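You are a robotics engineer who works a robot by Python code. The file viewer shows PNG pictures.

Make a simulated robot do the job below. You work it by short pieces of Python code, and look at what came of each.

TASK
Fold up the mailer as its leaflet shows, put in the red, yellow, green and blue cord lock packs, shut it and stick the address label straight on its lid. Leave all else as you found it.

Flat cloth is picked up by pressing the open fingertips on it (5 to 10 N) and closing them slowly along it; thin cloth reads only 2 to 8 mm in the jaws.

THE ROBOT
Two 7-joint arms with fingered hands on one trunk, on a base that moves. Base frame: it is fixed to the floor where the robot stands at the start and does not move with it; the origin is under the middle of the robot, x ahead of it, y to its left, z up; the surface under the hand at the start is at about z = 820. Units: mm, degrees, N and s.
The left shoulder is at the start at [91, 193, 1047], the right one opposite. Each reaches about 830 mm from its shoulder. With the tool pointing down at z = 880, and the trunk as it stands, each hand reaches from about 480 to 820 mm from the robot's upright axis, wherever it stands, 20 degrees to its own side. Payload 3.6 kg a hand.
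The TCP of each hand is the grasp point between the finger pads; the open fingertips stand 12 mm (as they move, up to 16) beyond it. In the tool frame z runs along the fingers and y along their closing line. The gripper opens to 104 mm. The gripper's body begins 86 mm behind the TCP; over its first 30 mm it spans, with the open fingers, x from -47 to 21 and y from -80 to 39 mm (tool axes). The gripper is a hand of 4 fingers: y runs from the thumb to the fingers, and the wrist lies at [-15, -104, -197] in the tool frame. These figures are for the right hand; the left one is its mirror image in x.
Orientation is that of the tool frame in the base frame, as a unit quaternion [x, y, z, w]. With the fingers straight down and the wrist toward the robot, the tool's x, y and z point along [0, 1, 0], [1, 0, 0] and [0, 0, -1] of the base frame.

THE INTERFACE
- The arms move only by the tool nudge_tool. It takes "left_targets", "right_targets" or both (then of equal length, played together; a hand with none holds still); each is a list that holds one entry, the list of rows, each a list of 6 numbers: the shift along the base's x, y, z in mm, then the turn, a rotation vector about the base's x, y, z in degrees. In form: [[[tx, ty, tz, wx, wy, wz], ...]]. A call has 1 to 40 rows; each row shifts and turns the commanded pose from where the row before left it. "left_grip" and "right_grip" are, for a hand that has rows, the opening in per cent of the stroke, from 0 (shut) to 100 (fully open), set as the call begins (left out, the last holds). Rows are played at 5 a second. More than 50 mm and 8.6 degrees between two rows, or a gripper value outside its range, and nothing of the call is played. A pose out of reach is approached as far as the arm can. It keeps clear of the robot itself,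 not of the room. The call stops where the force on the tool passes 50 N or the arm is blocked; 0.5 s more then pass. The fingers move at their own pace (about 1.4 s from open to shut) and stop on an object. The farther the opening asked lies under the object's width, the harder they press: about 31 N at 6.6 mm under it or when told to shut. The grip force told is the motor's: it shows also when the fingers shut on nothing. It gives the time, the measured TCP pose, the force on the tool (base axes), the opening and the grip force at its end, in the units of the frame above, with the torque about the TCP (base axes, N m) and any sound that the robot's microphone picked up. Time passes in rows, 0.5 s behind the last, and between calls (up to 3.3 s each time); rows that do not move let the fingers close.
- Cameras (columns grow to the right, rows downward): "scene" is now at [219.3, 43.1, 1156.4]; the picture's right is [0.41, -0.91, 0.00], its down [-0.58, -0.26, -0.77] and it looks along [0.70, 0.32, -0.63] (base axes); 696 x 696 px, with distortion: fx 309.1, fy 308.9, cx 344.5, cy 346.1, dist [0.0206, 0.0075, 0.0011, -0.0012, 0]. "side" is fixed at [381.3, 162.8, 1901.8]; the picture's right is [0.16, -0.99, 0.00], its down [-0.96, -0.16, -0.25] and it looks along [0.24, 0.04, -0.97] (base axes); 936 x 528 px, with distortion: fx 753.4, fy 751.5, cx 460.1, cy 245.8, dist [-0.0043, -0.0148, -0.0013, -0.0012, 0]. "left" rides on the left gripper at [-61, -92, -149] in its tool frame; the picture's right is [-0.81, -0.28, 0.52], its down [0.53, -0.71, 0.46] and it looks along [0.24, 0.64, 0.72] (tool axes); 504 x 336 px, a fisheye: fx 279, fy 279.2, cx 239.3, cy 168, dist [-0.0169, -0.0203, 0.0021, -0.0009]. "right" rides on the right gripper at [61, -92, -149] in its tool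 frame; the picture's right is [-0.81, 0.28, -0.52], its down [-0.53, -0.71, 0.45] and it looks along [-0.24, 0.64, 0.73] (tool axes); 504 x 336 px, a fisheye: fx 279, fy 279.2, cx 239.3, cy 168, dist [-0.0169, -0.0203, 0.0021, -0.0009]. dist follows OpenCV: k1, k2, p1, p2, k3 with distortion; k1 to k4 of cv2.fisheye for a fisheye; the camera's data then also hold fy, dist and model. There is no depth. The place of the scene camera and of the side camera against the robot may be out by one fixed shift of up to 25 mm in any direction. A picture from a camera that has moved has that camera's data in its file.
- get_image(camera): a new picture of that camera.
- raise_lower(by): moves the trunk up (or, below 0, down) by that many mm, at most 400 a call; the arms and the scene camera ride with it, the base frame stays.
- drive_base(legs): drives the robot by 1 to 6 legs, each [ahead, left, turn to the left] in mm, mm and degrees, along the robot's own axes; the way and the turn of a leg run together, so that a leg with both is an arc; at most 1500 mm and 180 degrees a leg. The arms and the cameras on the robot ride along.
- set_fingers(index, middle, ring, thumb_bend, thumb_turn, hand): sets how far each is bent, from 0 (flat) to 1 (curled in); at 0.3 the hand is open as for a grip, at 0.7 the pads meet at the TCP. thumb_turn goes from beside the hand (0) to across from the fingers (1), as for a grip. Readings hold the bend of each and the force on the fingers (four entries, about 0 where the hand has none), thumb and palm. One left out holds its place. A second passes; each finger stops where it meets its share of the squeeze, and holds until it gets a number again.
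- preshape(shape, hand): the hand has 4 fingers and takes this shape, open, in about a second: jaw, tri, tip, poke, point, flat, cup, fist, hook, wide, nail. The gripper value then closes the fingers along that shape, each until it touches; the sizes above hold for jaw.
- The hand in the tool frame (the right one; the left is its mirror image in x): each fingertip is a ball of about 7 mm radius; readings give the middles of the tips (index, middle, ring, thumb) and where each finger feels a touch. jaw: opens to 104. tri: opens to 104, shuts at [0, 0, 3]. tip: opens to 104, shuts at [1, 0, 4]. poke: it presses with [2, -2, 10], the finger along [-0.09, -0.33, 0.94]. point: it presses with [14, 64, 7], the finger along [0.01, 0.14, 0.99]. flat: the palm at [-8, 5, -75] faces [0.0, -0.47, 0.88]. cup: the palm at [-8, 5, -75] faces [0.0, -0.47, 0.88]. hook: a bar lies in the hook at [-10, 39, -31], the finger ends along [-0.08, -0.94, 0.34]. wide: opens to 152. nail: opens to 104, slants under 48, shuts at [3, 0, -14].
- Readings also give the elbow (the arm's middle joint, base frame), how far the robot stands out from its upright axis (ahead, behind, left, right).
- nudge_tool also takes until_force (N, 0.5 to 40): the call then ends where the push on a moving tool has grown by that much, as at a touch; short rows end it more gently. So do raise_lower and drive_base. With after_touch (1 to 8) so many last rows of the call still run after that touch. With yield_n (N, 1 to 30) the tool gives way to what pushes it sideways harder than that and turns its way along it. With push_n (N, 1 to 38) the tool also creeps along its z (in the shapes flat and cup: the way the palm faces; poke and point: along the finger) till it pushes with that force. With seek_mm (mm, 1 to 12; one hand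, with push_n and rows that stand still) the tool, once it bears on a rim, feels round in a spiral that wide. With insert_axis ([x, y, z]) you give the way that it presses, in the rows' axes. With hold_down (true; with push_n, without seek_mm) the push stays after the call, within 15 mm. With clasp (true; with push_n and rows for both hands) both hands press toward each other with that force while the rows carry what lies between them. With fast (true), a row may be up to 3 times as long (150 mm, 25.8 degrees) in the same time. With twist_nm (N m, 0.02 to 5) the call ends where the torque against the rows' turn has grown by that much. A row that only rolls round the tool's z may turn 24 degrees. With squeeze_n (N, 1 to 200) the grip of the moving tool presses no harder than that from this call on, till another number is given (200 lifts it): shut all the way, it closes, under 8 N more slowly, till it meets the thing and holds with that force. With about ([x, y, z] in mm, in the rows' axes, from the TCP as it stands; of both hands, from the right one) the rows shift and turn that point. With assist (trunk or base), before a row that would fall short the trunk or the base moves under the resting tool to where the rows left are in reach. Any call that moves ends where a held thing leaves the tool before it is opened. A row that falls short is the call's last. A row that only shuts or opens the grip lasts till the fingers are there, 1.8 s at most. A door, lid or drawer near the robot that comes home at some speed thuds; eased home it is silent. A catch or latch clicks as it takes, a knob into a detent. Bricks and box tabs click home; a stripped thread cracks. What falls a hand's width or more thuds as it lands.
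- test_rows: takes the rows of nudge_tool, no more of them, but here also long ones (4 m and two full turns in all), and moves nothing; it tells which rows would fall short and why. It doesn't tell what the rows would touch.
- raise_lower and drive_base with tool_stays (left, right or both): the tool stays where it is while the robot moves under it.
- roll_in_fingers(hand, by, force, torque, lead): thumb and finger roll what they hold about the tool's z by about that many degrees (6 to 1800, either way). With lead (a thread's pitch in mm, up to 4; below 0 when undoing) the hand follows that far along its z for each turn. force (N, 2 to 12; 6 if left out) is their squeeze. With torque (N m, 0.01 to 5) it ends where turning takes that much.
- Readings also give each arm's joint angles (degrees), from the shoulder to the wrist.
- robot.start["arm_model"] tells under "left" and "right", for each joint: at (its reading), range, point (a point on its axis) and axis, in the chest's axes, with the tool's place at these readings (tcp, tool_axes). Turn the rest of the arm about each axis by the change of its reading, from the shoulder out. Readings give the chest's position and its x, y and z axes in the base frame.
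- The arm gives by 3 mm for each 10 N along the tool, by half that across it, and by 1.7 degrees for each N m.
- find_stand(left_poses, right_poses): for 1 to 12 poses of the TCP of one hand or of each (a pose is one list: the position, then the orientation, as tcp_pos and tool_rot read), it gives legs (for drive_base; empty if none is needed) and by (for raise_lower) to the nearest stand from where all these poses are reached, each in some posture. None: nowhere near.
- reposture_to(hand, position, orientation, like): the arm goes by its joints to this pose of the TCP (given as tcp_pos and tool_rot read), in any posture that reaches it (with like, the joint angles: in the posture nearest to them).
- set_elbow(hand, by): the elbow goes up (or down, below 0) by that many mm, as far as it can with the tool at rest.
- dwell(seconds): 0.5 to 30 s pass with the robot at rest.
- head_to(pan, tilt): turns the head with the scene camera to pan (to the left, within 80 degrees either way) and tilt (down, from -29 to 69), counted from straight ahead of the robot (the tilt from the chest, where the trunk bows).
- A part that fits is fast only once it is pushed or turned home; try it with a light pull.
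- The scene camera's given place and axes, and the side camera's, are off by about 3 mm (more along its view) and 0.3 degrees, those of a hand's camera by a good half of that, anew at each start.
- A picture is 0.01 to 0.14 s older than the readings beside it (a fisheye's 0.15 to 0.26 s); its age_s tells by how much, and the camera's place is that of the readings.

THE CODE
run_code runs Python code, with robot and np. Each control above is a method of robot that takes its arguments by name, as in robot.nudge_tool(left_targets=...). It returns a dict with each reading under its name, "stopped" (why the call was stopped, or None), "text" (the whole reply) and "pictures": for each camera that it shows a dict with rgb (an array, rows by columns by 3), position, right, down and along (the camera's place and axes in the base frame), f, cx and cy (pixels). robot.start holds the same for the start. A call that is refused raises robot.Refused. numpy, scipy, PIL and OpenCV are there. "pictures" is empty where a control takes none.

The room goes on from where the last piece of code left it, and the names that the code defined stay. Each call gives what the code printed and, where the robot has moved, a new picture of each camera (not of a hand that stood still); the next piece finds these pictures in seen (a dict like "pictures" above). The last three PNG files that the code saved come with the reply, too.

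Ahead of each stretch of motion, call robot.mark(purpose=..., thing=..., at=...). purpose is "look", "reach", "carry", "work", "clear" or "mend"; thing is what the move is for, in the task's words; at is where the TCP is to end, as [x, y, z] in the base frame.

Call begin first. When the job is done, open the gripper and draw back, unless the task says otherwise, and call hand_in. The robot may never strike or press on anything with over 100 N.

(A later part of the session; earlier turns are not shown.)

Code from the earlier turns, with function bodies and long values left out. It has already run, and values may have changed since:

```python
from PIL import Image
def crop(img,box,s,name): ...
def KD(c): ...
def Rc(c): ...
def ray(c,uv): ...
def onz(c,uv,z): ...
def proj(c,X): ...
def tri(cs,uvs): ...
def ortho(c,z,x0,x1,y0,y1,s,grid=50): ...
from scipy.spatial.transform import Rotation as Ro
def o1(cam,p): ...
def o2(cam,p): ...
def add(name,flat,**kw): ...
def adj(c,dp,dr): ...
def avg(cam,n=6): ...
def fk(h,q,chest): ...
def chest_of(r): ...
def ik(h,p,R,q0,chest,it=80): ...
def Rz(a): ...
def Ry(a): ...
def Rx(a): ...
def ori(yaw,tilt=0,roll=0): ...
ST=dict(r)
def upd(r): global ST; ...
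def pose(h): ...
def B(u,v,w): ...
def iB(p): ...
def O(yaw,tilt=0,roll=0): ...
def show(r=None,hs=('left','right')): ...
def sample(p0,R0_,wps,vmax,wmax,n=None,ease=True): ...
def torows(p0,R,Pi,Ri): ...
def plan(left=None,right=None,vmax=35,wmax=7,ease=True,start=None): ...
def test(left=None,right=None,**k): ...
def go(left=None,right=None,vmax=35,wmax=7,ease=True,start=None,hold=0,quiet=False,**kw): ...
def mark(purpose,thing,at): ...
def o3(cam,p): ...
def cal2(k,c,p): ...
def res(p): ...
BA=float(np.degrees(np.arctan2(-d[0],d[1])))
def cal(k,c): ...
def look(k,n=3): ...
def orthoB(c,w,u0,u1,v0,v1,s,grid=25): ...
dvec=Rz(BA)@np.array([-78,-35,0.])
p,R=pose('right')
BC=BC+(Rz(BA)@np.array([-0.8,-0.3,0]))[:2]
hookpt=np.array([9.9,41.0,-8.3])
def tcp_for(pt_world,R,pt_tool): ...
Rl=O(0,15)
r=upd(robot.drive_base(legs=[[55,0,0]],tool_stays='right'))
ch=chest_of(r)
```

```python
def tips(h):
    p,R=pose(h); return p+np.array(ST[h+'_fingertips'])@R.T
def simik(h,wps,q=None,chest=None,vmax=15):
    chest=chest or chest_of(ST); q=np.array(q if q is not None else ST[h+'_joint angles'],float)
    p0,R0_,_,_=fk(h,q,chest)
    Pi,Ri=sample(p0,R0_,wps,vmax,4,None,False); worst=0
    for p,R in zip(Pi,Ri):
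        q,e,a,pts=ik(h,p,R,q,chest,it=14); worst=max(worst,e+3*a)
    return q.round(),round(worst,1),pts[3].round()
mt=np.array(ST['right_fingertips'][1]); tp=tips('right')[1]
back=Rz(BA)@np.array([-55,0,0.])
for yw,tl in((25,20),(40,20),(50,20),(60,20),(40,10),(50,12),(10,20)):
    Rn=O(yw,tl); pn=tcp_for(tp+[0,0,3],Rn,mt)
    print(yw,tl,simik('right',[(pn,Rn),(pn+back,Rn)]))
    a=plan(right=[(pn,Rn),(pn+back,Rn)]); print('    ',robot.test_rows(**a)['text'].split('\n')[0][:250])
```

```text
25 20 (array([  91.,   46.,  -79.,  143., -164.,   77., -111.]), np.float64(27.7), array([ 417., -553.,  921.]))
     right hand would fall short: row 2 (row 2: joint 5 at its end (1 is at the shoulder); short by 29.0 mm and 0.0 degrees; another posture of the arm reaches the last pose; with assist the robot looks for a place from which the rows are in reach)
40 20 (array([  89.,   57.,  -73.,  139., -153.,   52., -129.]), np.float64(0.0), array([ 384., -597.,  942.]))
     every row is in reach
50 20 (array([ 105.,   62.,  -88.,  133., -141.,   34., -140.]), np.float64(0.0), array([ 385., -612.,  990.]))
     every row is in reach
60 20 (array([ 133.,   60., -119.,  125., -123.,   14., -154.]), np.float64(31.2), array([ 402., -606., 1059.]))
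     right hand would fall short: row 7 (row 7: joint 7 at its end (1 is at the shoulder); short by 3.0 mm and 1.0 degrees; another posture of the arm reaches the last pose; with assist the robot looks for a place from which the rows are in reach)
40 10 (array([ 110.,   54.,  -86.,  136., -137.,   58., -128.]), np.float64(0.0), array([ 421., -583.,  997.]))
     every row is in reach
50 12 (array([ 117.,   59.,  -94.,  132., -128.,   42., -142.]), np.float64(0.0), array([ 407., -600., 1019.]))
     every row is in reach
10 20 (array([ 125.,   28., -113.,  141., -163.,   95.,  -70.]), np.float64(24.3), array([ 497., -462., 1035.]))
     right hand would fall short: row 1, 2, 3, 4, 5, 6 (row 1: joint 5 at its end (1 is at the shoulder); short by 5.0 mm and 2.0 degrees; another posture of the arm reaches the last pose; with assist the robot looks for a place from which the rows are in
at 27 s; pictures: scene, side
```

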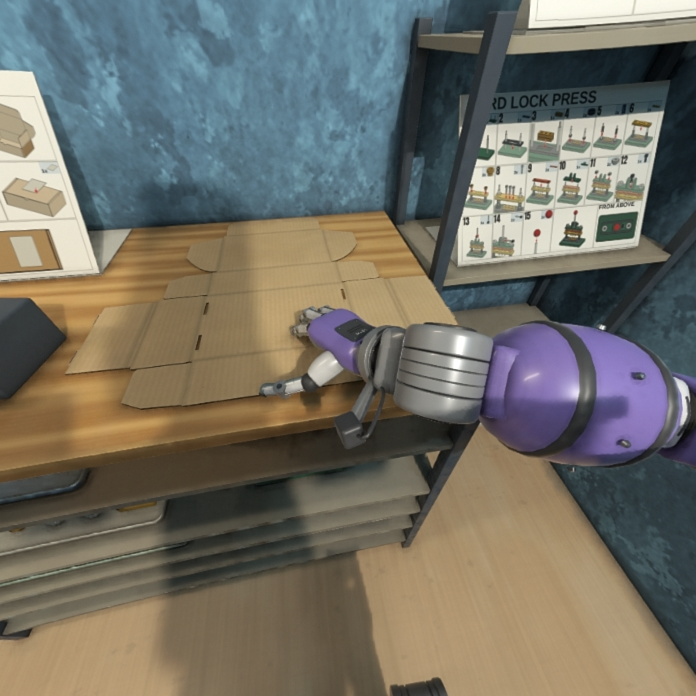

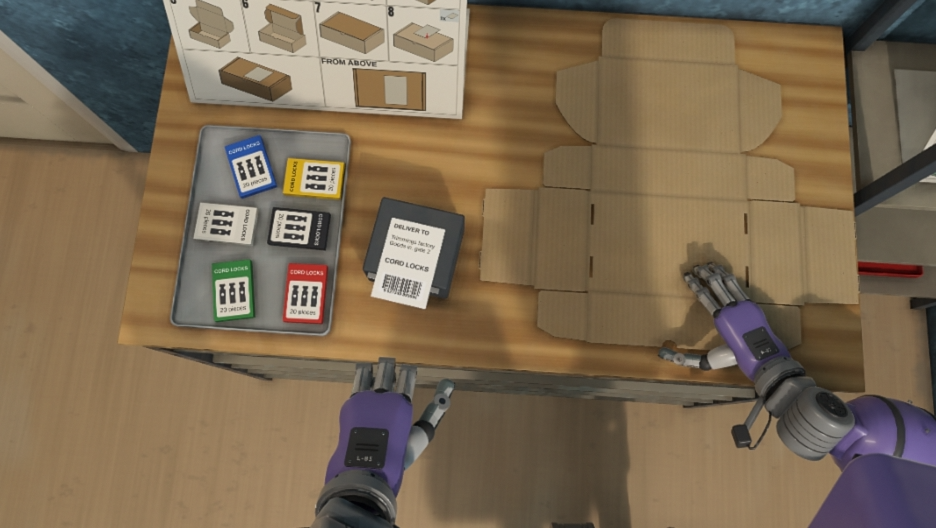

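```python
Rh=O(43,15); ph=tcp_for(B(-5,-5,9),Rh,mt)
mark('reach','mailer',ph)
r=go(right=[(ph+back+[0,0,12],Rh)],vmax=12,wmax=5)
r=upd(robot.drive_base(legs=[[55,0,0]])); print(r['robot x, y, heading'])
r=go(right=[(ph+[0,0,1],Rh)],vmax=6)
r=upd(robot.nudge_tool(right_targets=[[[0]*6]*5],push_n=13,hold_down=True)); show()
ch=chest_of(r)
for w,u in((10,292),(120,230)):
    pl=tcp_for(B(u,152,w),Rl,hookpt)
    print(ik('left',pl,Rl,[100,15,-45,50,30,-46,25],ch)[:3])
```

```text
t 28.6 stopped: None
right tcp [ 578.2 -153.3  820.6] box [-121.6  -47.9    0.6] F [-0.1 -0.1 -0.2] w 105.4 fingers ff [0.0, 0.0, 0.1, 0.0, 0.1, 0.0]
   tips(box) [[-77.5, 2.7, 20.9], [-62.2, -7.6, 19.1], [-51.0, -22.1, 24.2], [-195.2, 6.8, 45.9]] q [93.0, 46.0, -67.0, 129.0, -138.0, 59.0, -141.0] elb [ 425. -554.  932.]
  > right joints allow a turn about the tool's z of: [330.0, -20.0]
[145.7, -175.9, 5.8]
t 30.9 stopped: None
right tcp [ 635.2 -146.7  811. ] box [-64.2 -46.8  -9. ] F [-0.3  0.1  1.3] w 105.4 fingers ff [0.0, 1.4, 0.0, 0.0, 0.0, 0.0]
   tips(box) [[-20.9, 4.2, 11.8], [-5.4, -5.9, 10.2], [5.8, -20.4, 15.4], [-138.9, 7.1, 35.5]] q [92.0, 47.0, -68.0, 128.0, -140.0, 57.0, -141.0] elb [ 476. -548.  930.]
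  > right_touch: [-, [-10.9, 71.8, 7.6], -, -]
  > right joints allow a turn about the tool's z of: [70.0, -20.0]
t 32.4 stopped: None
left tcp [ 419.5  237.7 1109.9] box [-242.   356.5  289.9] F [-0.3  0.   0.2] w 40.0 hook ff [0.0, 0.0, 0.0, 0.0, 0.1, 0.0]
   tips(box) [[-209.0, 348.1, 306.1], [-204.7, 366.7, 300.9], [-211.4, 384.3, 306.2], [-193.4, 307.8, 332.3]] q [22.0, 87.0, 78.0, 119.0, 103.0, -115.0, 30.0] elb [ 195.  333. 1059.]
right tcp [ 635.2 -145.5  807.4] box [-64.1 -45.6 -12.6] F [-3.7 -3.5 10.7] w 105.4 fingers ff [0.1, 11.0, 0.0, 0.0, 0.1, 0.1]
   tips(box) [[-21.1, 5.0, 9.7], [-4.6, -5.8, 7.4], [5.4, -19.6, 13.6], [-139.6, 7.9, 31.0]] q [90.0, 47.0, -68.0, 128.0, -143.0, 56.0, -141.0] elb [ 473. -548.  925.]
  > left_mean force: [0.07, 0.25, 0.2]
  > right_mean force: [-1.79, -2.27, 8.1]
  > right_still pressing with: 13
  > right_touch: [-, [-11.1, 74.7, 5.9], -, -]
  > right joints allow a turn about the tool's z of: [70.0, -20.0]
(array([103.9 ,  16.78, -49.84,  46.54,  31.66, -49.27,  25.77]), np.float64(3.515571301265078e-13), np.float64(3.530460806209565e-14))
(array([109.23,  30.04, -54.1 ,  75.94,  37.91, -69.52,  36.42]), np.float64(4.186779239789824e-13), np.float64(2.164836992139121e-14))
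at 32 s; pictures: scene, right, left, side
```

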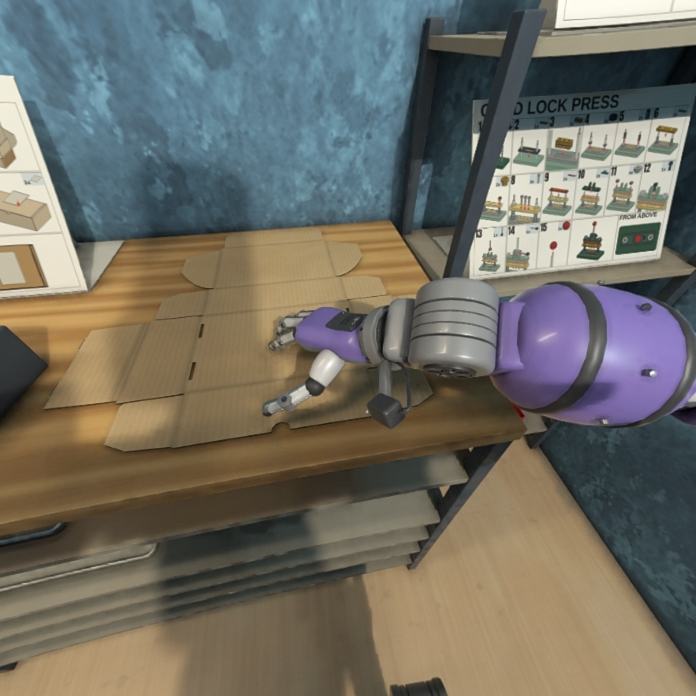

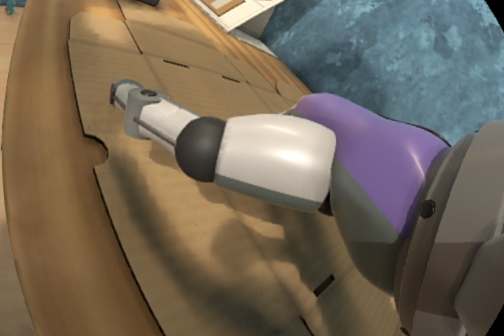

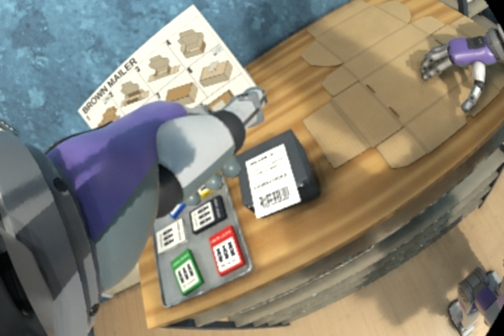

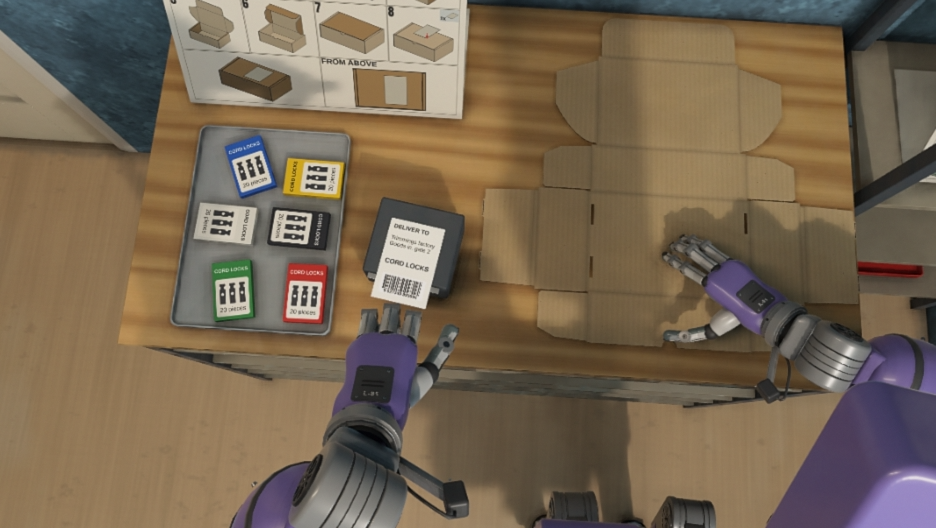

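```python
pl=tcp_for(B(280,152,60),Rl,hookpt)
qg=ik('left',pl,Rl,[105,22,-50,60,34,-58,30],ch)[0]; print(qg)
q0=np.array(ST['left_joint angles'])
for t in np.linspace(0,1,9):
    p,R,pts,_=fk('left',q0+(qg-q0)*t,ch); print(round(t,2),iB(p+R@hookpt).round(),iB(pts[5]).round(),iB(pts[3]).round())
a=plan(left=[(B(0,250,200),O(0,8)),(pl,Rl)]); print(robot.test_rows(**a)['text'].split('\n')[0][:250])
```

```text
[106.98  20.88 -51.95  55.55  34.38 -56.89  28.69]
0.0 [-200.  367.  296.] [-346.  372.  485.] [-459.  474.  239.]
0.12 [-154.  418.  267.] [-313.  444.  443.] [-456.  473.  192.]
0.25 [-98. 455. 216.] [-267.  495.  380.] [-436.  463.  147.]
0.38 [-32. 463. 151.] [-203.  513.  310.] [-402.  445.  111.]
0.5 [ 41. 435.  87.] [-127.  491.  247.] [-356.  418.   86.]
0.62 [113. 377.  38.] [-49. 433. 204.] [-305.  384.   78.]
0.75 [179. 301.  15.] [ 18. 348. 185.] [-255.  344.   87.]
0.88 [234. 223.  22.] [ 65. 251. 187.] [-211.  300.  112.]
1.0 [280. 152.  60.] [ 91. 157. 205.] [-177.  252.  150.]
left hand would fall short: row 20, 21 (row 20: joint 2 at its end (1 is at the shoulder); short by 30.0 mm and 1.0 degrees; another posture of the arm reaches the last pose; with assist the robot looks for a place from which the rows are in reach)
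at 32 s; pictures: scene, side
```

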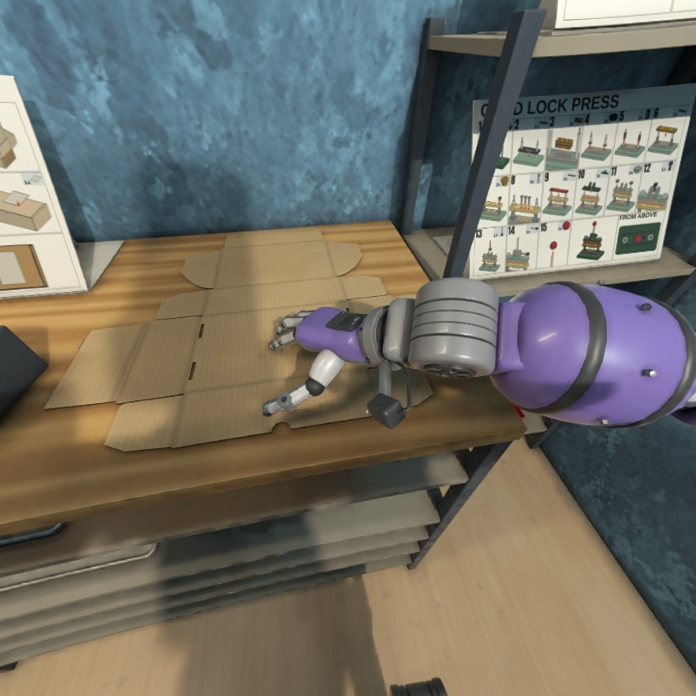

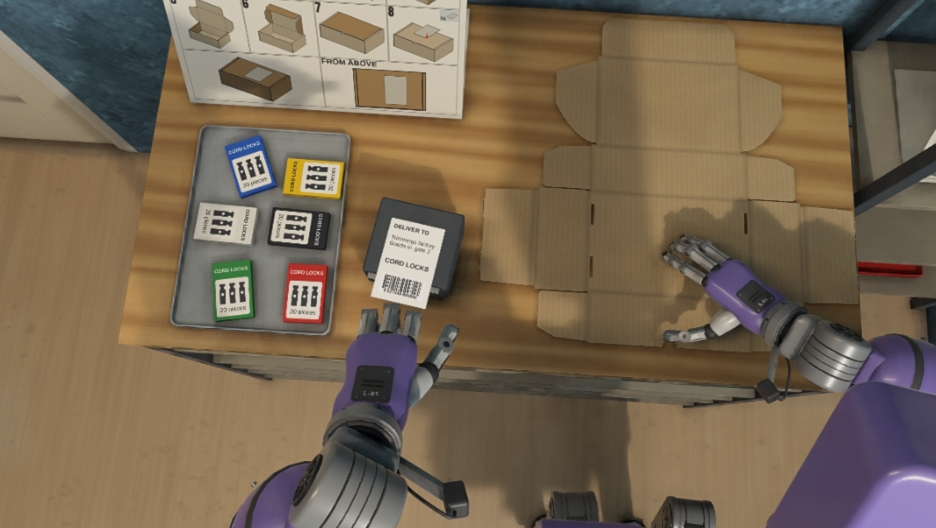

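```python
def tst(left=None,right=None,**k):
    a=plan(left,right,**k); t=robot.test_rows(**a)['text'].split('\n'); print(len(list(a.values())[0][0]),[l[:260] for l in t if 'fingertips' not in l])
for wp in ([(B(-100,280,190),O(0,35))],[(B(-150,300,190),O(0,45)),(B(100,200,130),O(0,35))],[(B(-100,280,170),O(10,20))],[(B(-50,250,220),O(15,30))]):
    tst(left=wp+[(pl,Rl)])
for tgt_,tl in(((120,170,190),15),((180,160,160),20)):
    pm=tcp_for(B(*tgt_),O(0,tl),hookpt)
    qg=ik('left',pm,O(0,tl),[105,35,-55,90,40,-75,45],ch)[0]; print(qg)
    for t in np.linspace(0,1,7):
        p,R,pts,_=fk('left',q0+(qg-q0)*t,ch); print(round(t,2),iB(p+R@hookpt).round(),iB(pts[5]).round(),iB(pts[3]).round())
```

```text
21 ['left hand would fall short: row 6, 7 (row 6: joint 4 at its end (1 is at the shoulder); short by 20.0 mm and 4.0 degrees; another posture of the arm reaches the last pose; with assist the robot looks for a place from which the rows are in reach)']
24 ['left hand would fall short: row 5, 6, 7, 8 (row 5: joint 4 at its end (1 is at the shoulder); short by 7.0 mm and 2.0 degrees; another posture of the arm reaches the last pose; with assist the robot looks for a place from which the rows are in reach)']
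21 ['left hand would fall short: row 20, 21 (row 20: joint 2 at its end (1 is at the shoulder); short by 20.0 mm and 1.0 degrees; another posture of the arm reaches the last pose; with assist the robot looks for a place from which the rows are in reach)']
21 ['left hand would fall short: row 20, 21 (row 20: joint 2 at its end (1 is at the shoulder); short by 25.0 mm and 1.0 degrees; another posture of the arm reaches the last pose; with assist the robot looks for a place from which the rows are in reach)']
[121.46  48.81 -64.82 104.94  51.77 -79.86  51.3 ]
0.0 [-200.  367.  296.] [-346.  372.  485.] [-459.  474.  239.]
0.17 [-155.  391.  260.] [-306.  406.  444.] [-450.  473.  202.]
0.33 [-98. 388. 221.] [-253.  414.  401.] [-421.  466.  171.]
0.5 [-34. 355. 190.] [-191.  389.  366.] [-377.  452.  154.]
0.67 [ 29. 298. 175.] [-133.  332.  347.] [-327.  432.  156.]
0.83 [ 81. 230. 176.] [-91. 254. 340.] [-279.  407.  181.]
1.0 [120. 170. 190.] [-69. 175. 335.] [-242.  380.  225.]
[112.09  41.18 -59.68  94.66  39.53 -72.07  47.28]
0.0 [-200.  367.  296.] [-346.  372.  485.] [-459.  474.  239.]
0.17 [-148.  404.  257.] [-302.  419.  438.] [-451.  473.  195.]
0.33 [-82. 413. 207.] [-242.  437.  383.] [-421.  463.  156.]
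0.5 [ -7. 385. 163.] [-171.  414.  335.] [-374.  445.  131.]
0.67 [ 68. 324. 138.] [-101.  352.  305.] [-319.  418.  127.]
0.83 [133. 243. 138.] [-48. 261. 292.] [-264.  386.  145.]
1.0 [180. 160. 160.] [-21. 165. 288.] [-220.  349.  184.]
at 32 s; pictures: scene, side
```

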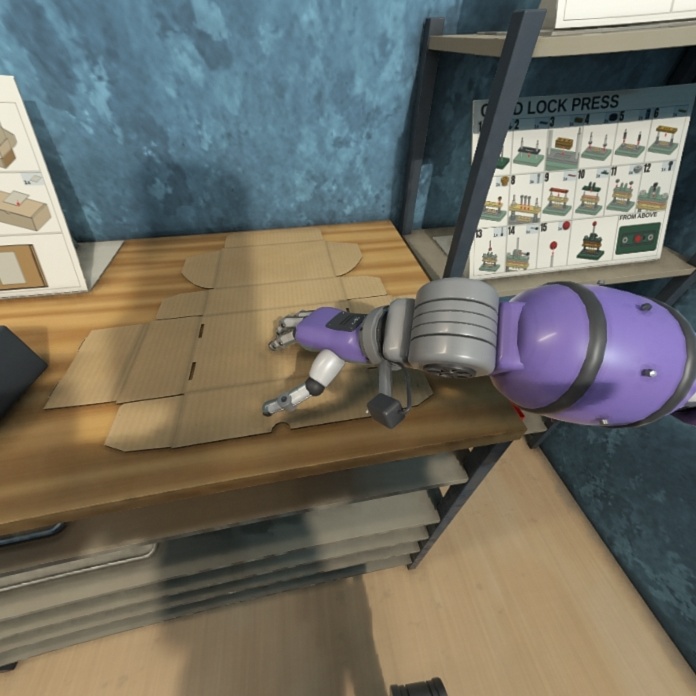

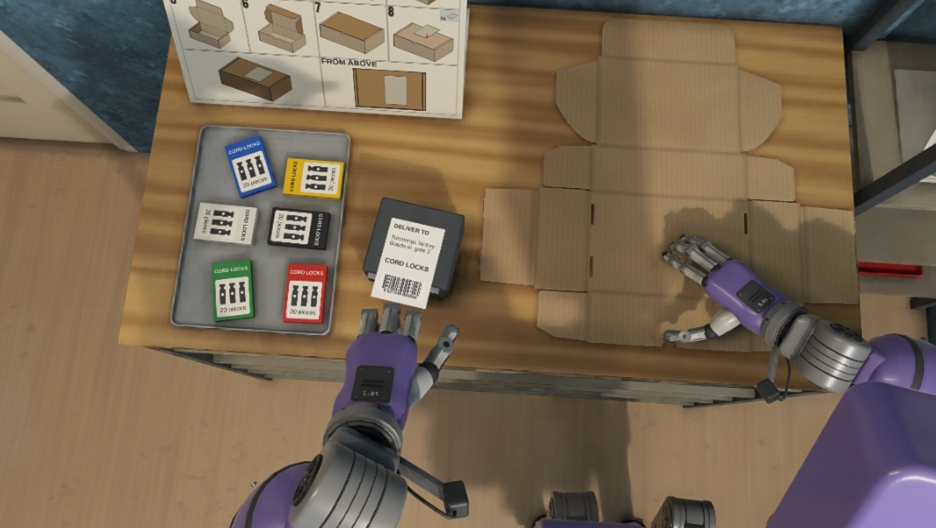

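```python
def quat(R): return [float(x) for x in Ro.from_matrix(R).as_quat()]
pl=tcp_for(B(293,152,24),Rl,hookpt)
mark('reach','mailer lid flap',pl)
r=upd(robot.set_fingers(hand='left',thumb_bend=0.55)); print(r['left_fingertips'],r['left_bend'])
r=upd(robot.reposture_to(hand='left',position=[float(x) for x in pm],orientation=quat(O(0,20)),like=[float(x) for x in qg])); show(r,['left'])
tst(left=[(pl,Rl)])
r=go(left=[(pl,Rl)],vmax=25); print(r['left_fingertips'],r['left_bend'])
```

```text
[[-8.5, 32.9, -16.2], [10.1, 37.3, -11.0], [27.7, 30.6, -16.3], [-93.9, -9.3, -53.6]] [0.59, 0.53, 0.58, 0.4, 0.13]
t 38.5 stopped: None
left tcp [825.4  69.1 959.7] box [145.8 149.7 139.7] F [ 0.5 -0.7  0.4] w 86.5 fingers ff [0.1, 0.0, 0.1, 0.0, 0.0, 0.1]
   tips(box) [[171.1, 141.1, 166.3], [177.0, 159.7, 162.9], [168.9, 177.3, 165.6], [118.4, 55.8, 186.7]] q [111.0, 41.0, -58.0, 94.0, 39.0, -73.0, 46.0] elb [444. 232. 999.]
  > right_still pressing with: 13
  > right_touch: [[6.7, 67.7, 2.6], [-10.8, 75.6, 6.1], -, -]
7 ['every row is in reach']
t 41.0 stopped: None
left tcp [933.   72.9 824.1] box [253.3 143.1   4.1] F [ 0.3 -0.3 -0.3] w 86.5 fingers ff [0.0, 0.1, 0.0, 0.0, 0.1, 0.0]
   tips(box) [[281.0, 134.7, 28.2], [286.5, 153.3, 24.3], [278.6, 170.9, 27.7], [230.7, 49.2, 53.5]] q [109.0, 20.0, -61.0, 47.0, 40.0, -48.0, 30.0] elb [500. 130. 974.]
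  > right_still pressing with: 13
  > right_touch: [-, [-10.1, 76.4, 5.8], -, -]
  > left joints allow a turn about the tool's z of: [20.0, -40.0]
[[-8.5, 32.9, -16.2], [10.1, 37.3, -11.0], [27.7, 30.6, -16.3], [-93.9, -9.3, -53.6]] [0.59, 0.53, 0.58, 0.4, 0.13]
at 41 s; pictures: scene, left, side
```

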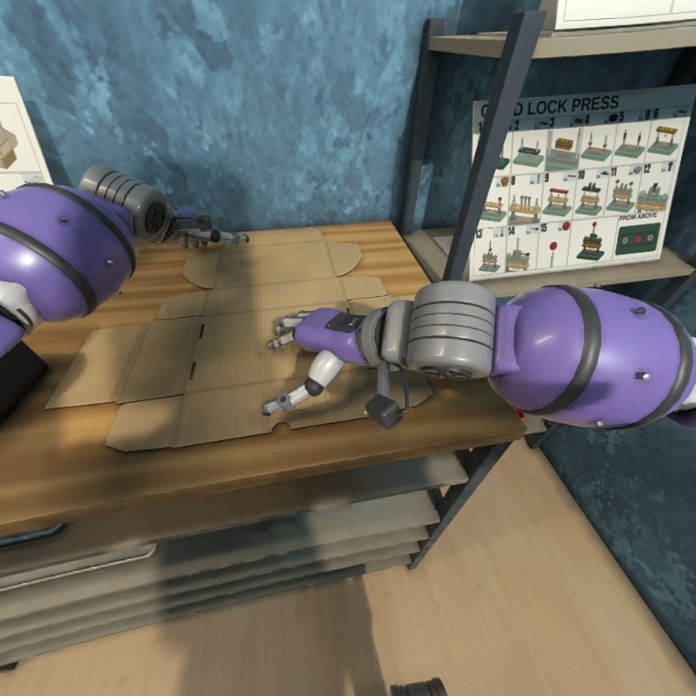

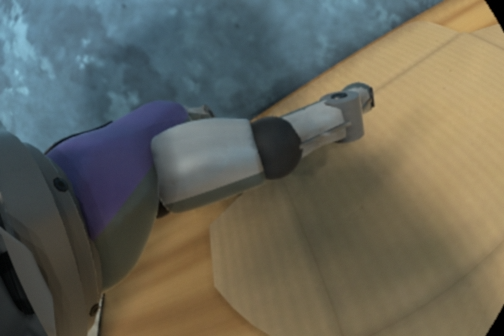

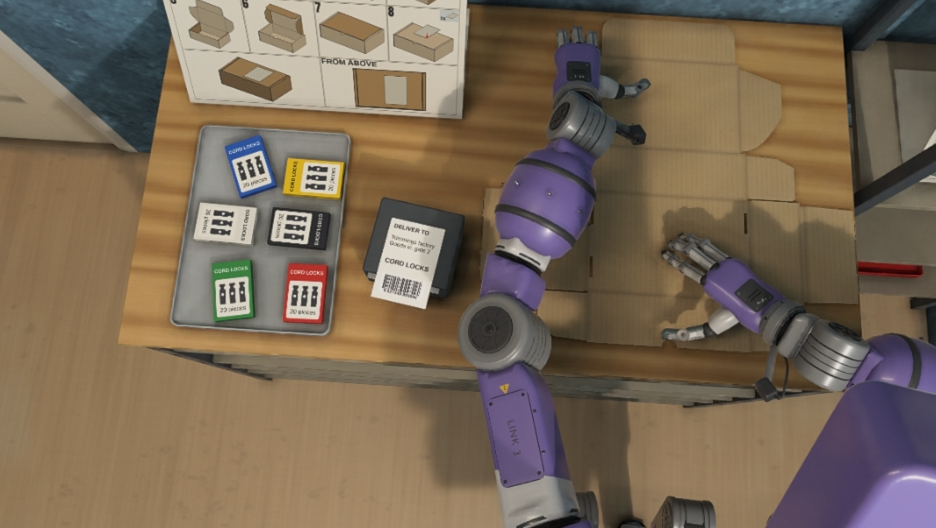

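```python
hk=np.array(ST['left_fingertips'][1])
mark('reach','mailer lid flap',tcp_for(B(291,153,8),Rl,hk))
r=go(left=[(tcp_for(B(291,153,14),Rl,hk),Rl,4),(tcp_for(B(291,153,2),Rl,hk),Rl,1.5)],ease=False,until_force=2.5); print(r['left_fingertips'])
```

```text
t 43.1 stopped: stopped in row 8 (left hand): the force on the tool changed by as much as was asked; the commanded pose now lies on the row's line, as far along as the tool got
left tcp [938.6  71.6 806.6] box [258.7 141.3 -13.4] F [ 0.4 -0.3  1.5] w 86.5 fingers ff [0.0, 1.5, 0.0, 0.1, 0.0, 0.0]
   tips(box) [[286.3, 132.8, 10.8], [291.9, 151.4, 6.9], [284.0, 169.0, 10.3], [236.1, 47.3, 36.0]] q [108.0, 18.0, -61.0, 43.0, 39.0, -45.0, 29.0] elb [500. 122. 973.]
  > left_touch: [-, [10.1, 32.8, -4.1], -, -]
  > right_still pressing with: 13
  > right_touch: [[7.0, 68.0, 3.9], [-9.7, 74.9, 6.2], -, -]
  > left joints allow a turn about the tool's z of: [20.0, -40.0]
  > stopped in row 8 (left hand): the force on the tool changed by as much as was asked; the commanded pose now lies on the row's line, as far along as the tool got
[[-8.5, 32.9, -16.2], [10.1, 37.3, -11.0], [27.7, 30.6, -16.3], [-93.9, -9.3, -53.6]]
at 43 s; pictures: scene, left, side
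```

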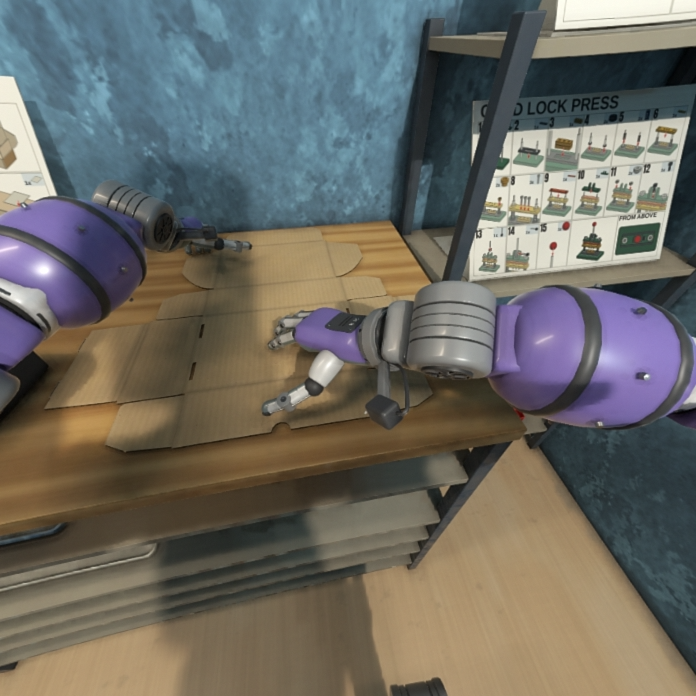

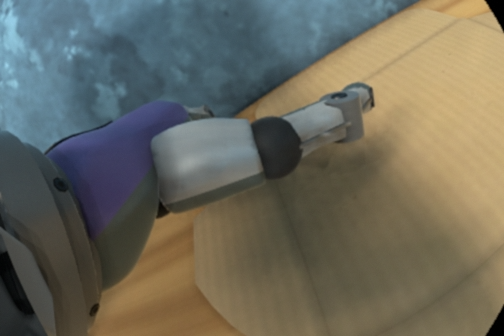

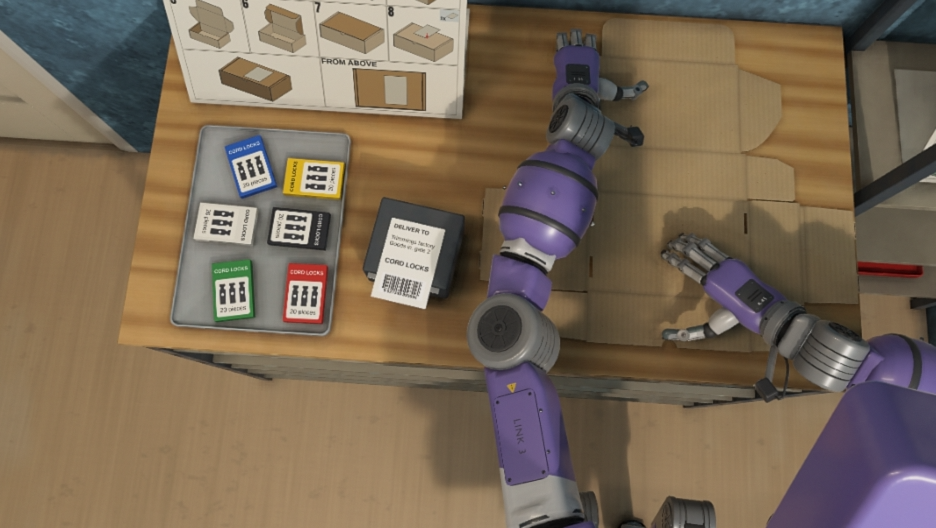

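```python
def rel(h,du=0,dv=0,dw=0,n=1,**kw):
    d=Rz(BA)@np.array([du,dv,dw],float)/n
    r=upd(robot.nudge_tool(**{h+'_targets':[[[*map(float,d),0,0,0]]*n]},**kw)); show(r,[h]); return r
mark('work','mailer lid flap',pose('left')[0]+Rz(BA)@np.array([-15,0,0]))
r=rel('left',du=-18,dw=-0.3,n=12,until_force=3); print(r['left_fingertips'])
```

```text
t 45.7 stopped: stopped in row 10 (left hand): the force on the tool changed by as much as was asked; the commanded pose now lies on the row's line, as far along as the tool got
left tcp [927.4  72.2 808.4] box [247.7 142.9 -11.6] F [1.9 0.9 2.4] w 86.5 fingers ff [0.1, 2.4, 0.0, 0.0, 0.0, 0.0]
   tips(box) [[275.3, 134.5, 12.5], [282.9, 153.0, 9.4], [273.0, 170.7, 12.0], [225.1, 49.0, 37.8]] q [106.0, 21.0, -61.0, 50.0, 37.0, -48.0, 33.0] elb [493. 137. 961.]
  > left_touch: [-, [8.9, 35.7, -6.8], -, -]
  > right_still pressing with: 13
  > right_touch: [-, [-10.0, 74.7, 6.2], -, -]
  > left joints allow a turn about the tool's z of: [30.0, -50.0]
  > stopped in row 10 (left hand): the force on the tool changed by as much as was asked; the commanded pose now lies on the row's line, as far along as the tool got
[[-8.5, 32.9, -16.2], [10.0, 39.5, -11.2], [27.7, 30.6, -16.3], [-93.9, -9.3, -53.6]]
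at 46 s; pictures: scene, left, side
```

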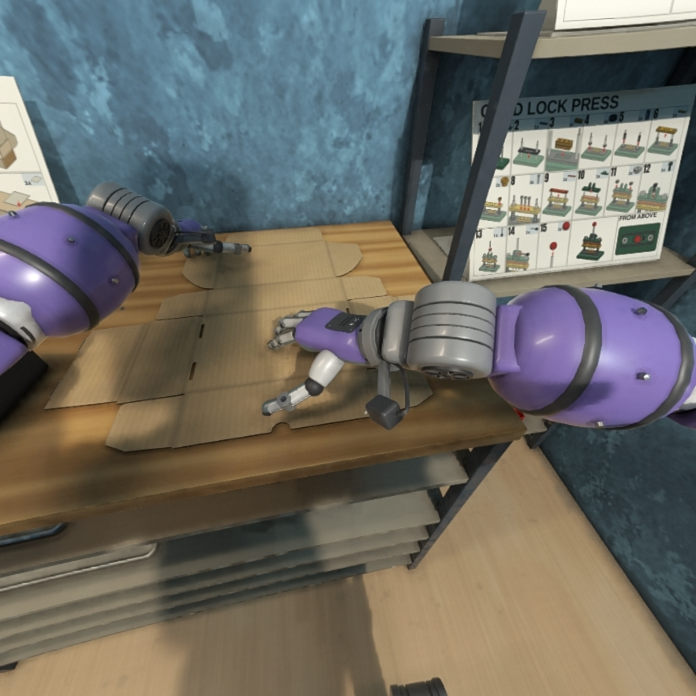

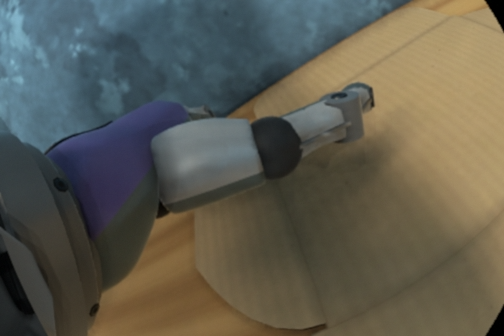

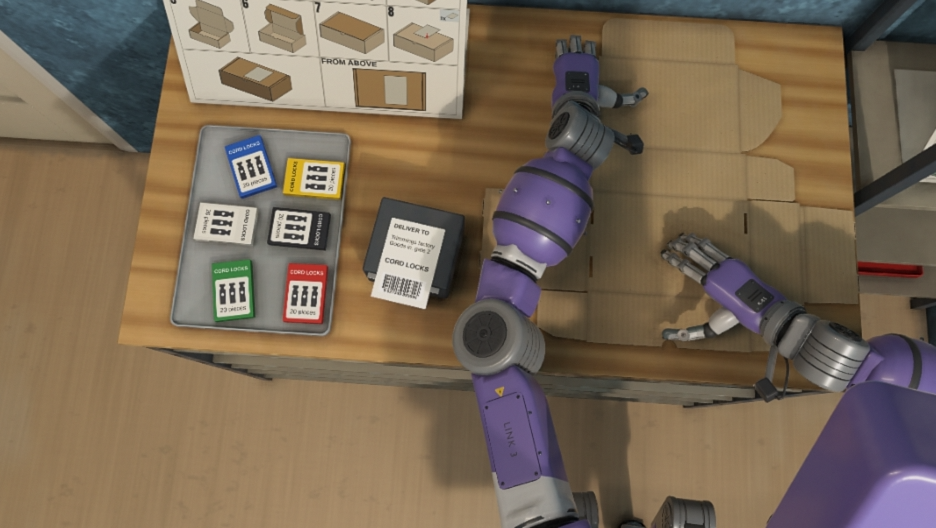

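```python
mark('work','mailer lid flap',pose('left')[0]+Rz(BA)@np.array([-1,0,10]))
r=rel('left',du=-1.0,dw=9,n=5); print(r['left_fingertips'])
```

```text
t 47.1 stopped: None
left tcp [927.1  71.8 815.9] box [247.3 142.6  -4.1] F [ 1.8  0.3 -0.6] w 86.5 fingers ff [0.0, 2.0, 0.0, 0.0, 0.0, 0.0]
   tips(box) [[275.0, 134.2, 20.0], [282.9, 152.6, 15.5], [272.7, 170.4, 19.4], [224.8, 48.7, 45.5]] q [107.0, 21.0, -61.0, 51.0, 38.0, -49.0, 32.0] elb [491. 137. 964.]
  > left_touch: [-, [6.2, 35.5, -3.3], -, -]
  > right_still pressing with: 13
  > right_touch: [-, [-9.3, 75.1, 5.8], -, -]
  > left joints allow a turn about the tool's z of: [30.0, -50.0]
[[-8.5, 32.9, -16.2], [9.9, 39.4, -9.9], [27.7, 30.6, -16.3], [-93.9, -9.3, -53.6]]
at 47 s; pictures: scene, left, side
```

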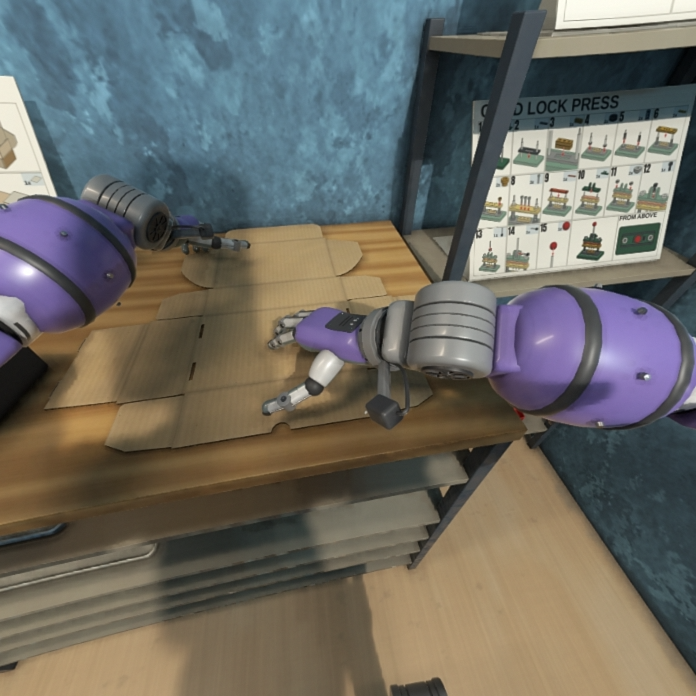

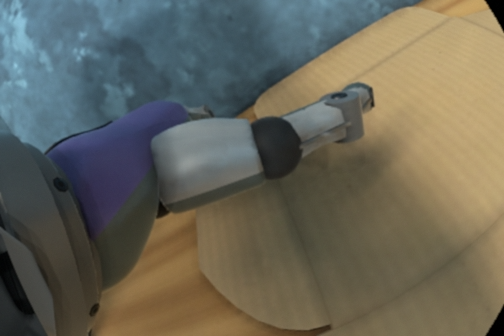

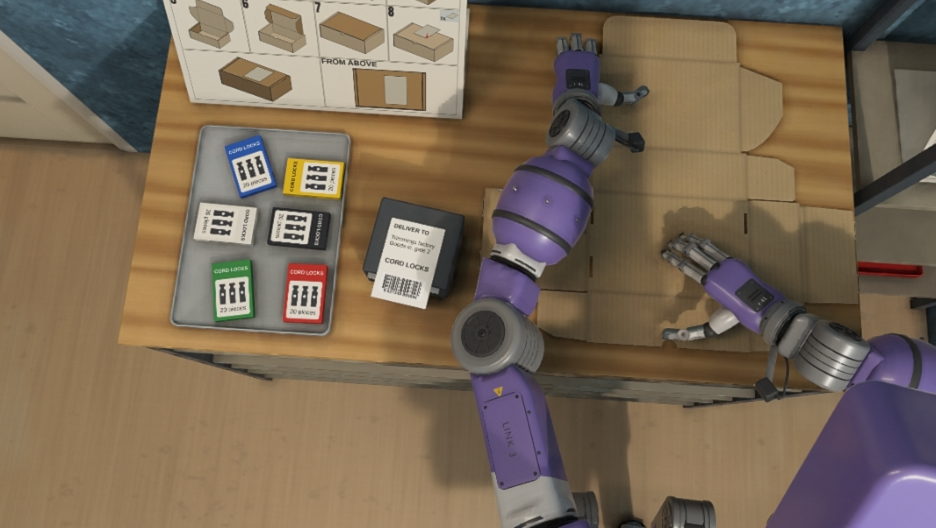

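```python
def rotax(ax,deg): 
    ax=np.array(ax,float); return Ro.from_rotvec(np.radians(deg)*ax/np.linalg.norm(ax)).as_matrix()
def arc(h,pt_tool,hinge_box,axis_box,dth,dhand=0,dr=0,dax=0,n=None,twist=0,step=3.,**kw):
    """carry a tool point round a crease; hand turns by dhand about the same axis"""
    p,R=pose(h); ax=Rz(BA)@np.array(axis_box,float); H=B(*hinge_box); c=p+R@np.array(pt_tool)
    d=c-H; a=d@ax; d=d-a*ax; r0=np.linalg.norm(d); n=n or max(2,int(np.ceil(abs(dth)/step)))
    Pi=[];Ri=[]
    for t in np.arange(1,n+1)/n:
        e=rotax(ax,dth*t)@d/r0; Rn=rotax(ax,dhand*t)@R
        if twist: Rn=rotax(np.cross(ax,e),twist*t)@Rn
        Pi.append(H+(a+dax*t)*ax+e*(r0+dr*t)-Rn@np.array(pt_tool)); Ri.append(Rn)
    rows=torows(p,R,Pi,Ri)
    t=robot.test_rows(**{h+'_targets':[rows]})['text'].split('\n')[0]
    if 'every row' not in t: print('NOT RUN',t); return None
    r=upd(robot.nudge_tool(**{h+'_targets':[rows+[[0.]*6]*kw.pop('hold',0)]},**kw)); show(r,[h])
    p,R=pose(h); d=p+R@np.array(pt_tool)-H; d-=(d@ax)*ax; e=d/np.linalg.norm(d); Fw=np.array(r.get(h+'_mean force',r[h+'_contact_force']))
    print('   r0',round(r0,1),'r',round(np.linalg.norm(d),1),'dir',(e@Rz(BA)).round(2),'Frad',round(Fw@e,2),'Ftan',round(Fw@np.cross(ax,e),2),r[h+'_fingertips'])
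    return r
nl=np.array([6.2,35.5,-3.3])
mark('work','mailer back wall',B(230,150,100))
r=arc('left',nl,(76,0,1),(0,-1,0),22,dhand=14,dr=-1.5,twist=5,step=2.5)
```

```text
t 49.5 stopped: None
left tcp [911.7  68.8 885.2] box [231.7 141.1  65.2] F [-0.2  0.3 -1.2] w 86.5 fingers ff [0.0, 0.0, 0.0, 0.0, 0.1, 0.0]
   tips(box) [[253.2, 135.5, 95.6], [257.9, 154.0, 91.9], [248.1, 171.3, 93.2], [205.3, 46.4, 111.2]] q [102.0, 29.0, -57.0, 74.0, 18.0, -54.0, 53.0] elb [468. 175. 951.]
  > right_still pressing with: 13
  > right_touch: [-, [-9.9, 75.6, 6.6], -, -]
  > left joints allow a turn about the tool's z of: [40.0, -80.0]
   r0 204.9 r 202.7 dir [0.91 0.   0.41] Frad -0.65 Ftan -1.02 [[-8.5, 32.9, -16.2], [9.7, 36.9, -10.5], [27.7, 30.6, -16.3], [-93.9, -9.3, -53.6]]
at 49 s; pictures: scene, left, side
```

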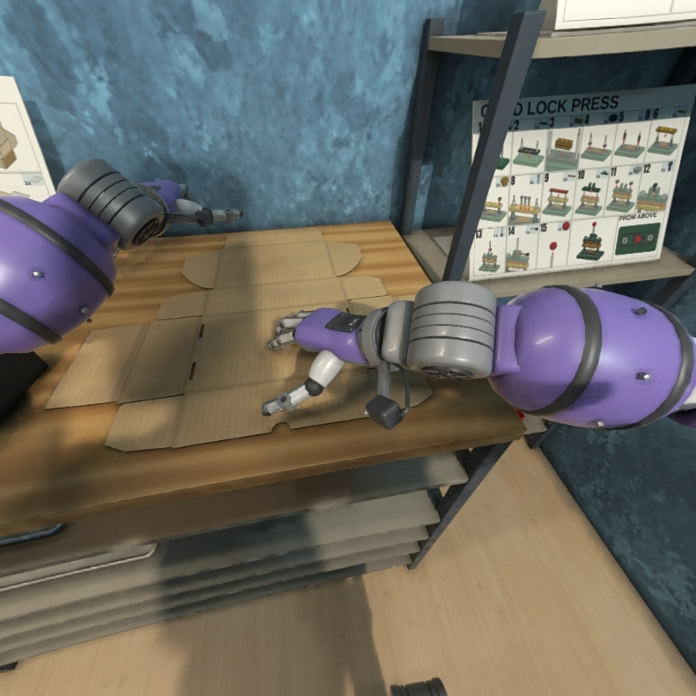

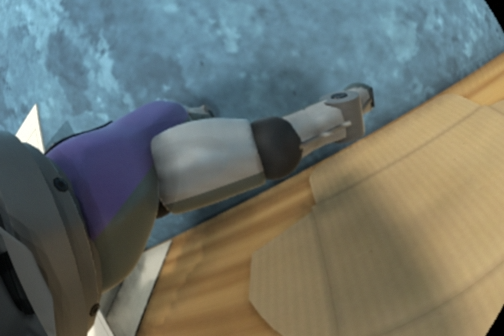

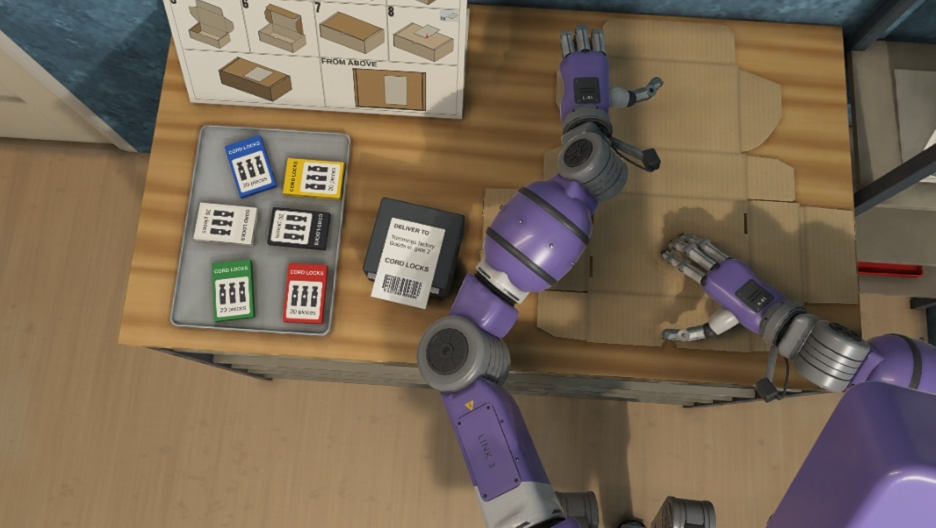

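```python
hk=np.array(ST['left_fingertips'][1]); Rl=O(0,6)
w1=[(tcp_for(B(286,153,45),O(0,14),hk),O(0,14)),(tcp_for(B(289,153,15),Rl,hk),Rl)]
tst(left=w1+[(tcp_for(B(289,153,4),Rl,hk),Rl)])
mark('mend','mailer lid flap',tcp_for(B(289,153,7),Rl,hk))
r=go(left=w1,vmax=18,wmax=5)
r=go(left=[(tcp_for(B(289,153,2),Rl,hk),Rl,1.5)],ease=False,until_force=2.5); print(r['left_fingertips'])
```

```text
6 ['every row is in reach']
t 51.3 stopped: None
left tcp [932.1  71.4 820.2] box [252.3 141.7   0.2] F [ 0.2  0.7 -0.5] w 86.5 fingers ff [0.0, 0.0, 0.1, 0.0, 0.1, 0.1]
   tips(box) [[283.2, 133.0, 19.7], [287.9, 151.1, 14.5], [281.2, 169.2, 19.6], [236.7, 47.9, 52.4]] q [114.0, 10.0, -57.0, 27.0, 47.0, -52.0, 15.0] elb [ 518.   81. 1003.]
  > right_still pressing with: 13
  > right_touch: [-, [-9.9, 75.1, 6.1], -, -]
  > left joints allow a turn about the tool's z of: [10.0, -20.0]
t 53.4 stopped: stopped in row 8 (left hand): the force on the tool changed by as much as was asked; the commanded pose now lies on the row's line, as far along as the tool got
left tcp [933.2  74.3 812. ] box [253.6 144.5  -8. ] F [-0.1 -0.1  1.4] w 86.5 fingers ff [0.0, 1.4, 0.0, 0.0, 0.0, 0.0]
   tips(box) [[284.6, 136.0, 11.6], [289.2, 154.2, 6.4], [282.2, 172.2, 11.6], [238.9, 50.4, 44.0]] q [114.0, 9.0, -57.0, 24.0, 47.0, -50.0, 14.0] elb [ 517.   79. 1002.]
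  > left_touch: [-, [9.2, 31.4, -4.1], -, -]
  > right_still pressing with: 13
  > right_touch: [-, [-10.0, 75.2, 5.8], -, -]
  > left joints allow a turn about the tool's z of: [10.0, -20.0]
  > stopped in row 8 (left hand): the force on the tool changed by as much as was asked; the commanded pose now lies on the row's line, as far along as the tool got
[[-8.5, 32.9, -16.2], [9.7, 36.9, -10.5], [27.7, 30.6, -16.3], [-93.9, -9.3, -53.6]]
at 53 s; pictures: scene, left, side
```

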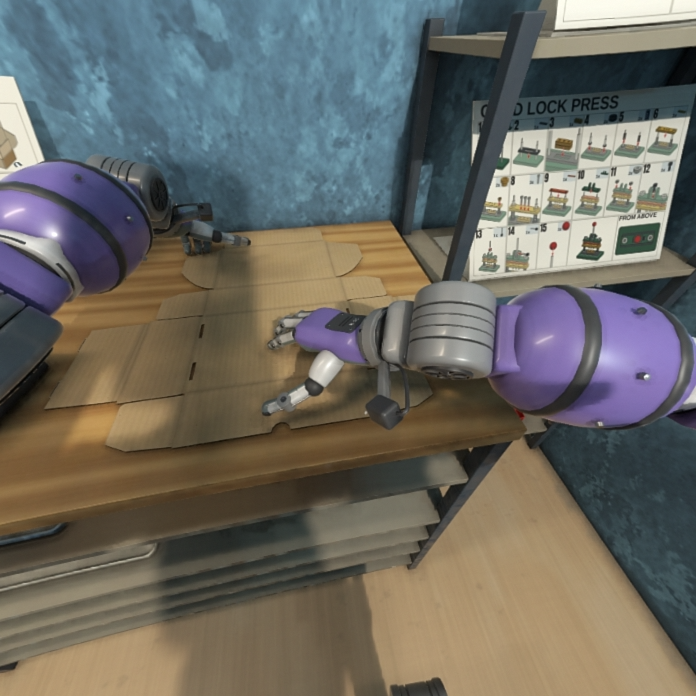

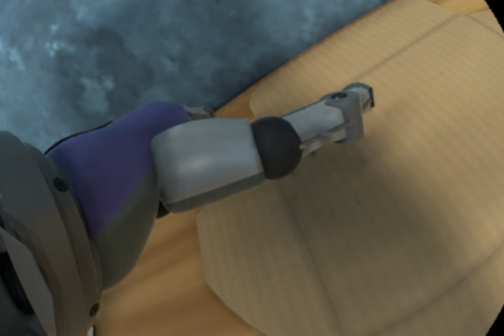

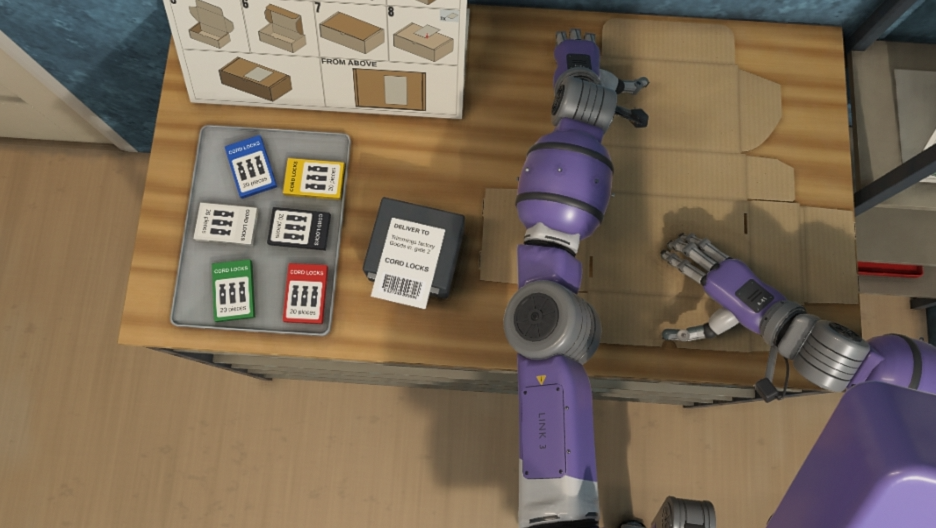

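```python
mark('work','mailer lid flap',pose('left')[0]+Rz(BA)@np.array([-11,0,12]))
r=rel('left',du=-15,dw=-0.2,n=10,until_force=3); print(r['left_fingertips'])
nl=np.array(r['left_fingertips'][1])+[-3,-5.5,6.4]
ax=Rz(BA)@np.array([-1,0,0.])
try:
    r=arc('left',nl,(76,0,1),(0,-1,0),5,dhand=-2,n=8,push_n=3,insert_axis=[float(x) for x in ax])
except robot.Refused as e: print('refused',e)
```

```text
t 55.6 stopped: stopped in row 8 (left hand): the force on the tool changed by as much as was asked; the commanded pose now lies on the row's line, as far along as the tool got
left tcp [924.5  73.2 812. ] box [244.9 144.2  -8. ] F [2.6 1.9 0.5] w 86.5 fingers ff [0.0, 2.8, 0.0, 0.0, 0.0, 0.0]
   tips(box) [[275.9, 135.7, 11.6], [282.7, 154.4, 6.2], [273.5, 171.9, 11.5], [230.1, 50.2, 44.1]] q [111.0, 14.0, -57.0, 35.0, 45.0, -54.0, 20.0] elb [511. 104. 990.]
  > left_touch: [-, [8.3, 34.1, -5.7], -, -]
  > right_still pressing with: 13
  > right_touch: [-, [-9.6, 74.7, 6.9], -, -]
  > left joints allow a turn about the tool's z of: [10.0, -30.0]
  > stopped in row 8 (left hand): the force on the tool changed by as much as was asked; the commanded pose now lies on the row's line, as far along as the tool got
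[[-8.5, 32.9, -16.2], [10.2, 39.1, -10.1], [27.7, 30.6, -16.3], [-93.9, -9.3, -53.6]]
t 57.5 stopped: None
left tcp [922.4  72.  831.2] box [242.7 143.2  11.2] F [ 2.8  1.5 -0.9] w 86.5 fingers ff [0.1, 2.7, 0.0, 0.0, 0.1, 0.0]
   tips(box) [[274.5, 134.9, 29.5], [282.1, 154.6, 23.3], [272.0, 171.1, 29.4], [230.3, 49.3, 64.1]] q [114.0, 12.0, -56.0, 31.0, 47.0, -56.0, 17.0] elb [ 516.   96. 1007.]
  > left_touch: [-, [5.9, 36.1, -3.0], -, -]
  > right_still pressing with: 13
  > right_touch: [-, [-10.1, 75.8, 5.6], -, -]
  > left joints allow a turn about the tool's z of: [10.0, -30.0]
   r0 201.9 r 200.6 dir [1.   0.   0.08] Frad 2.68 Ftan -1.12 [[-8.5, 32.9, -16.2], [11.2, 40.2, -9.5], [27.7, 30.6, -16.3], [-93.9, -9.3, -53.6]]
at 58 s; pictures: scene, left, side
```

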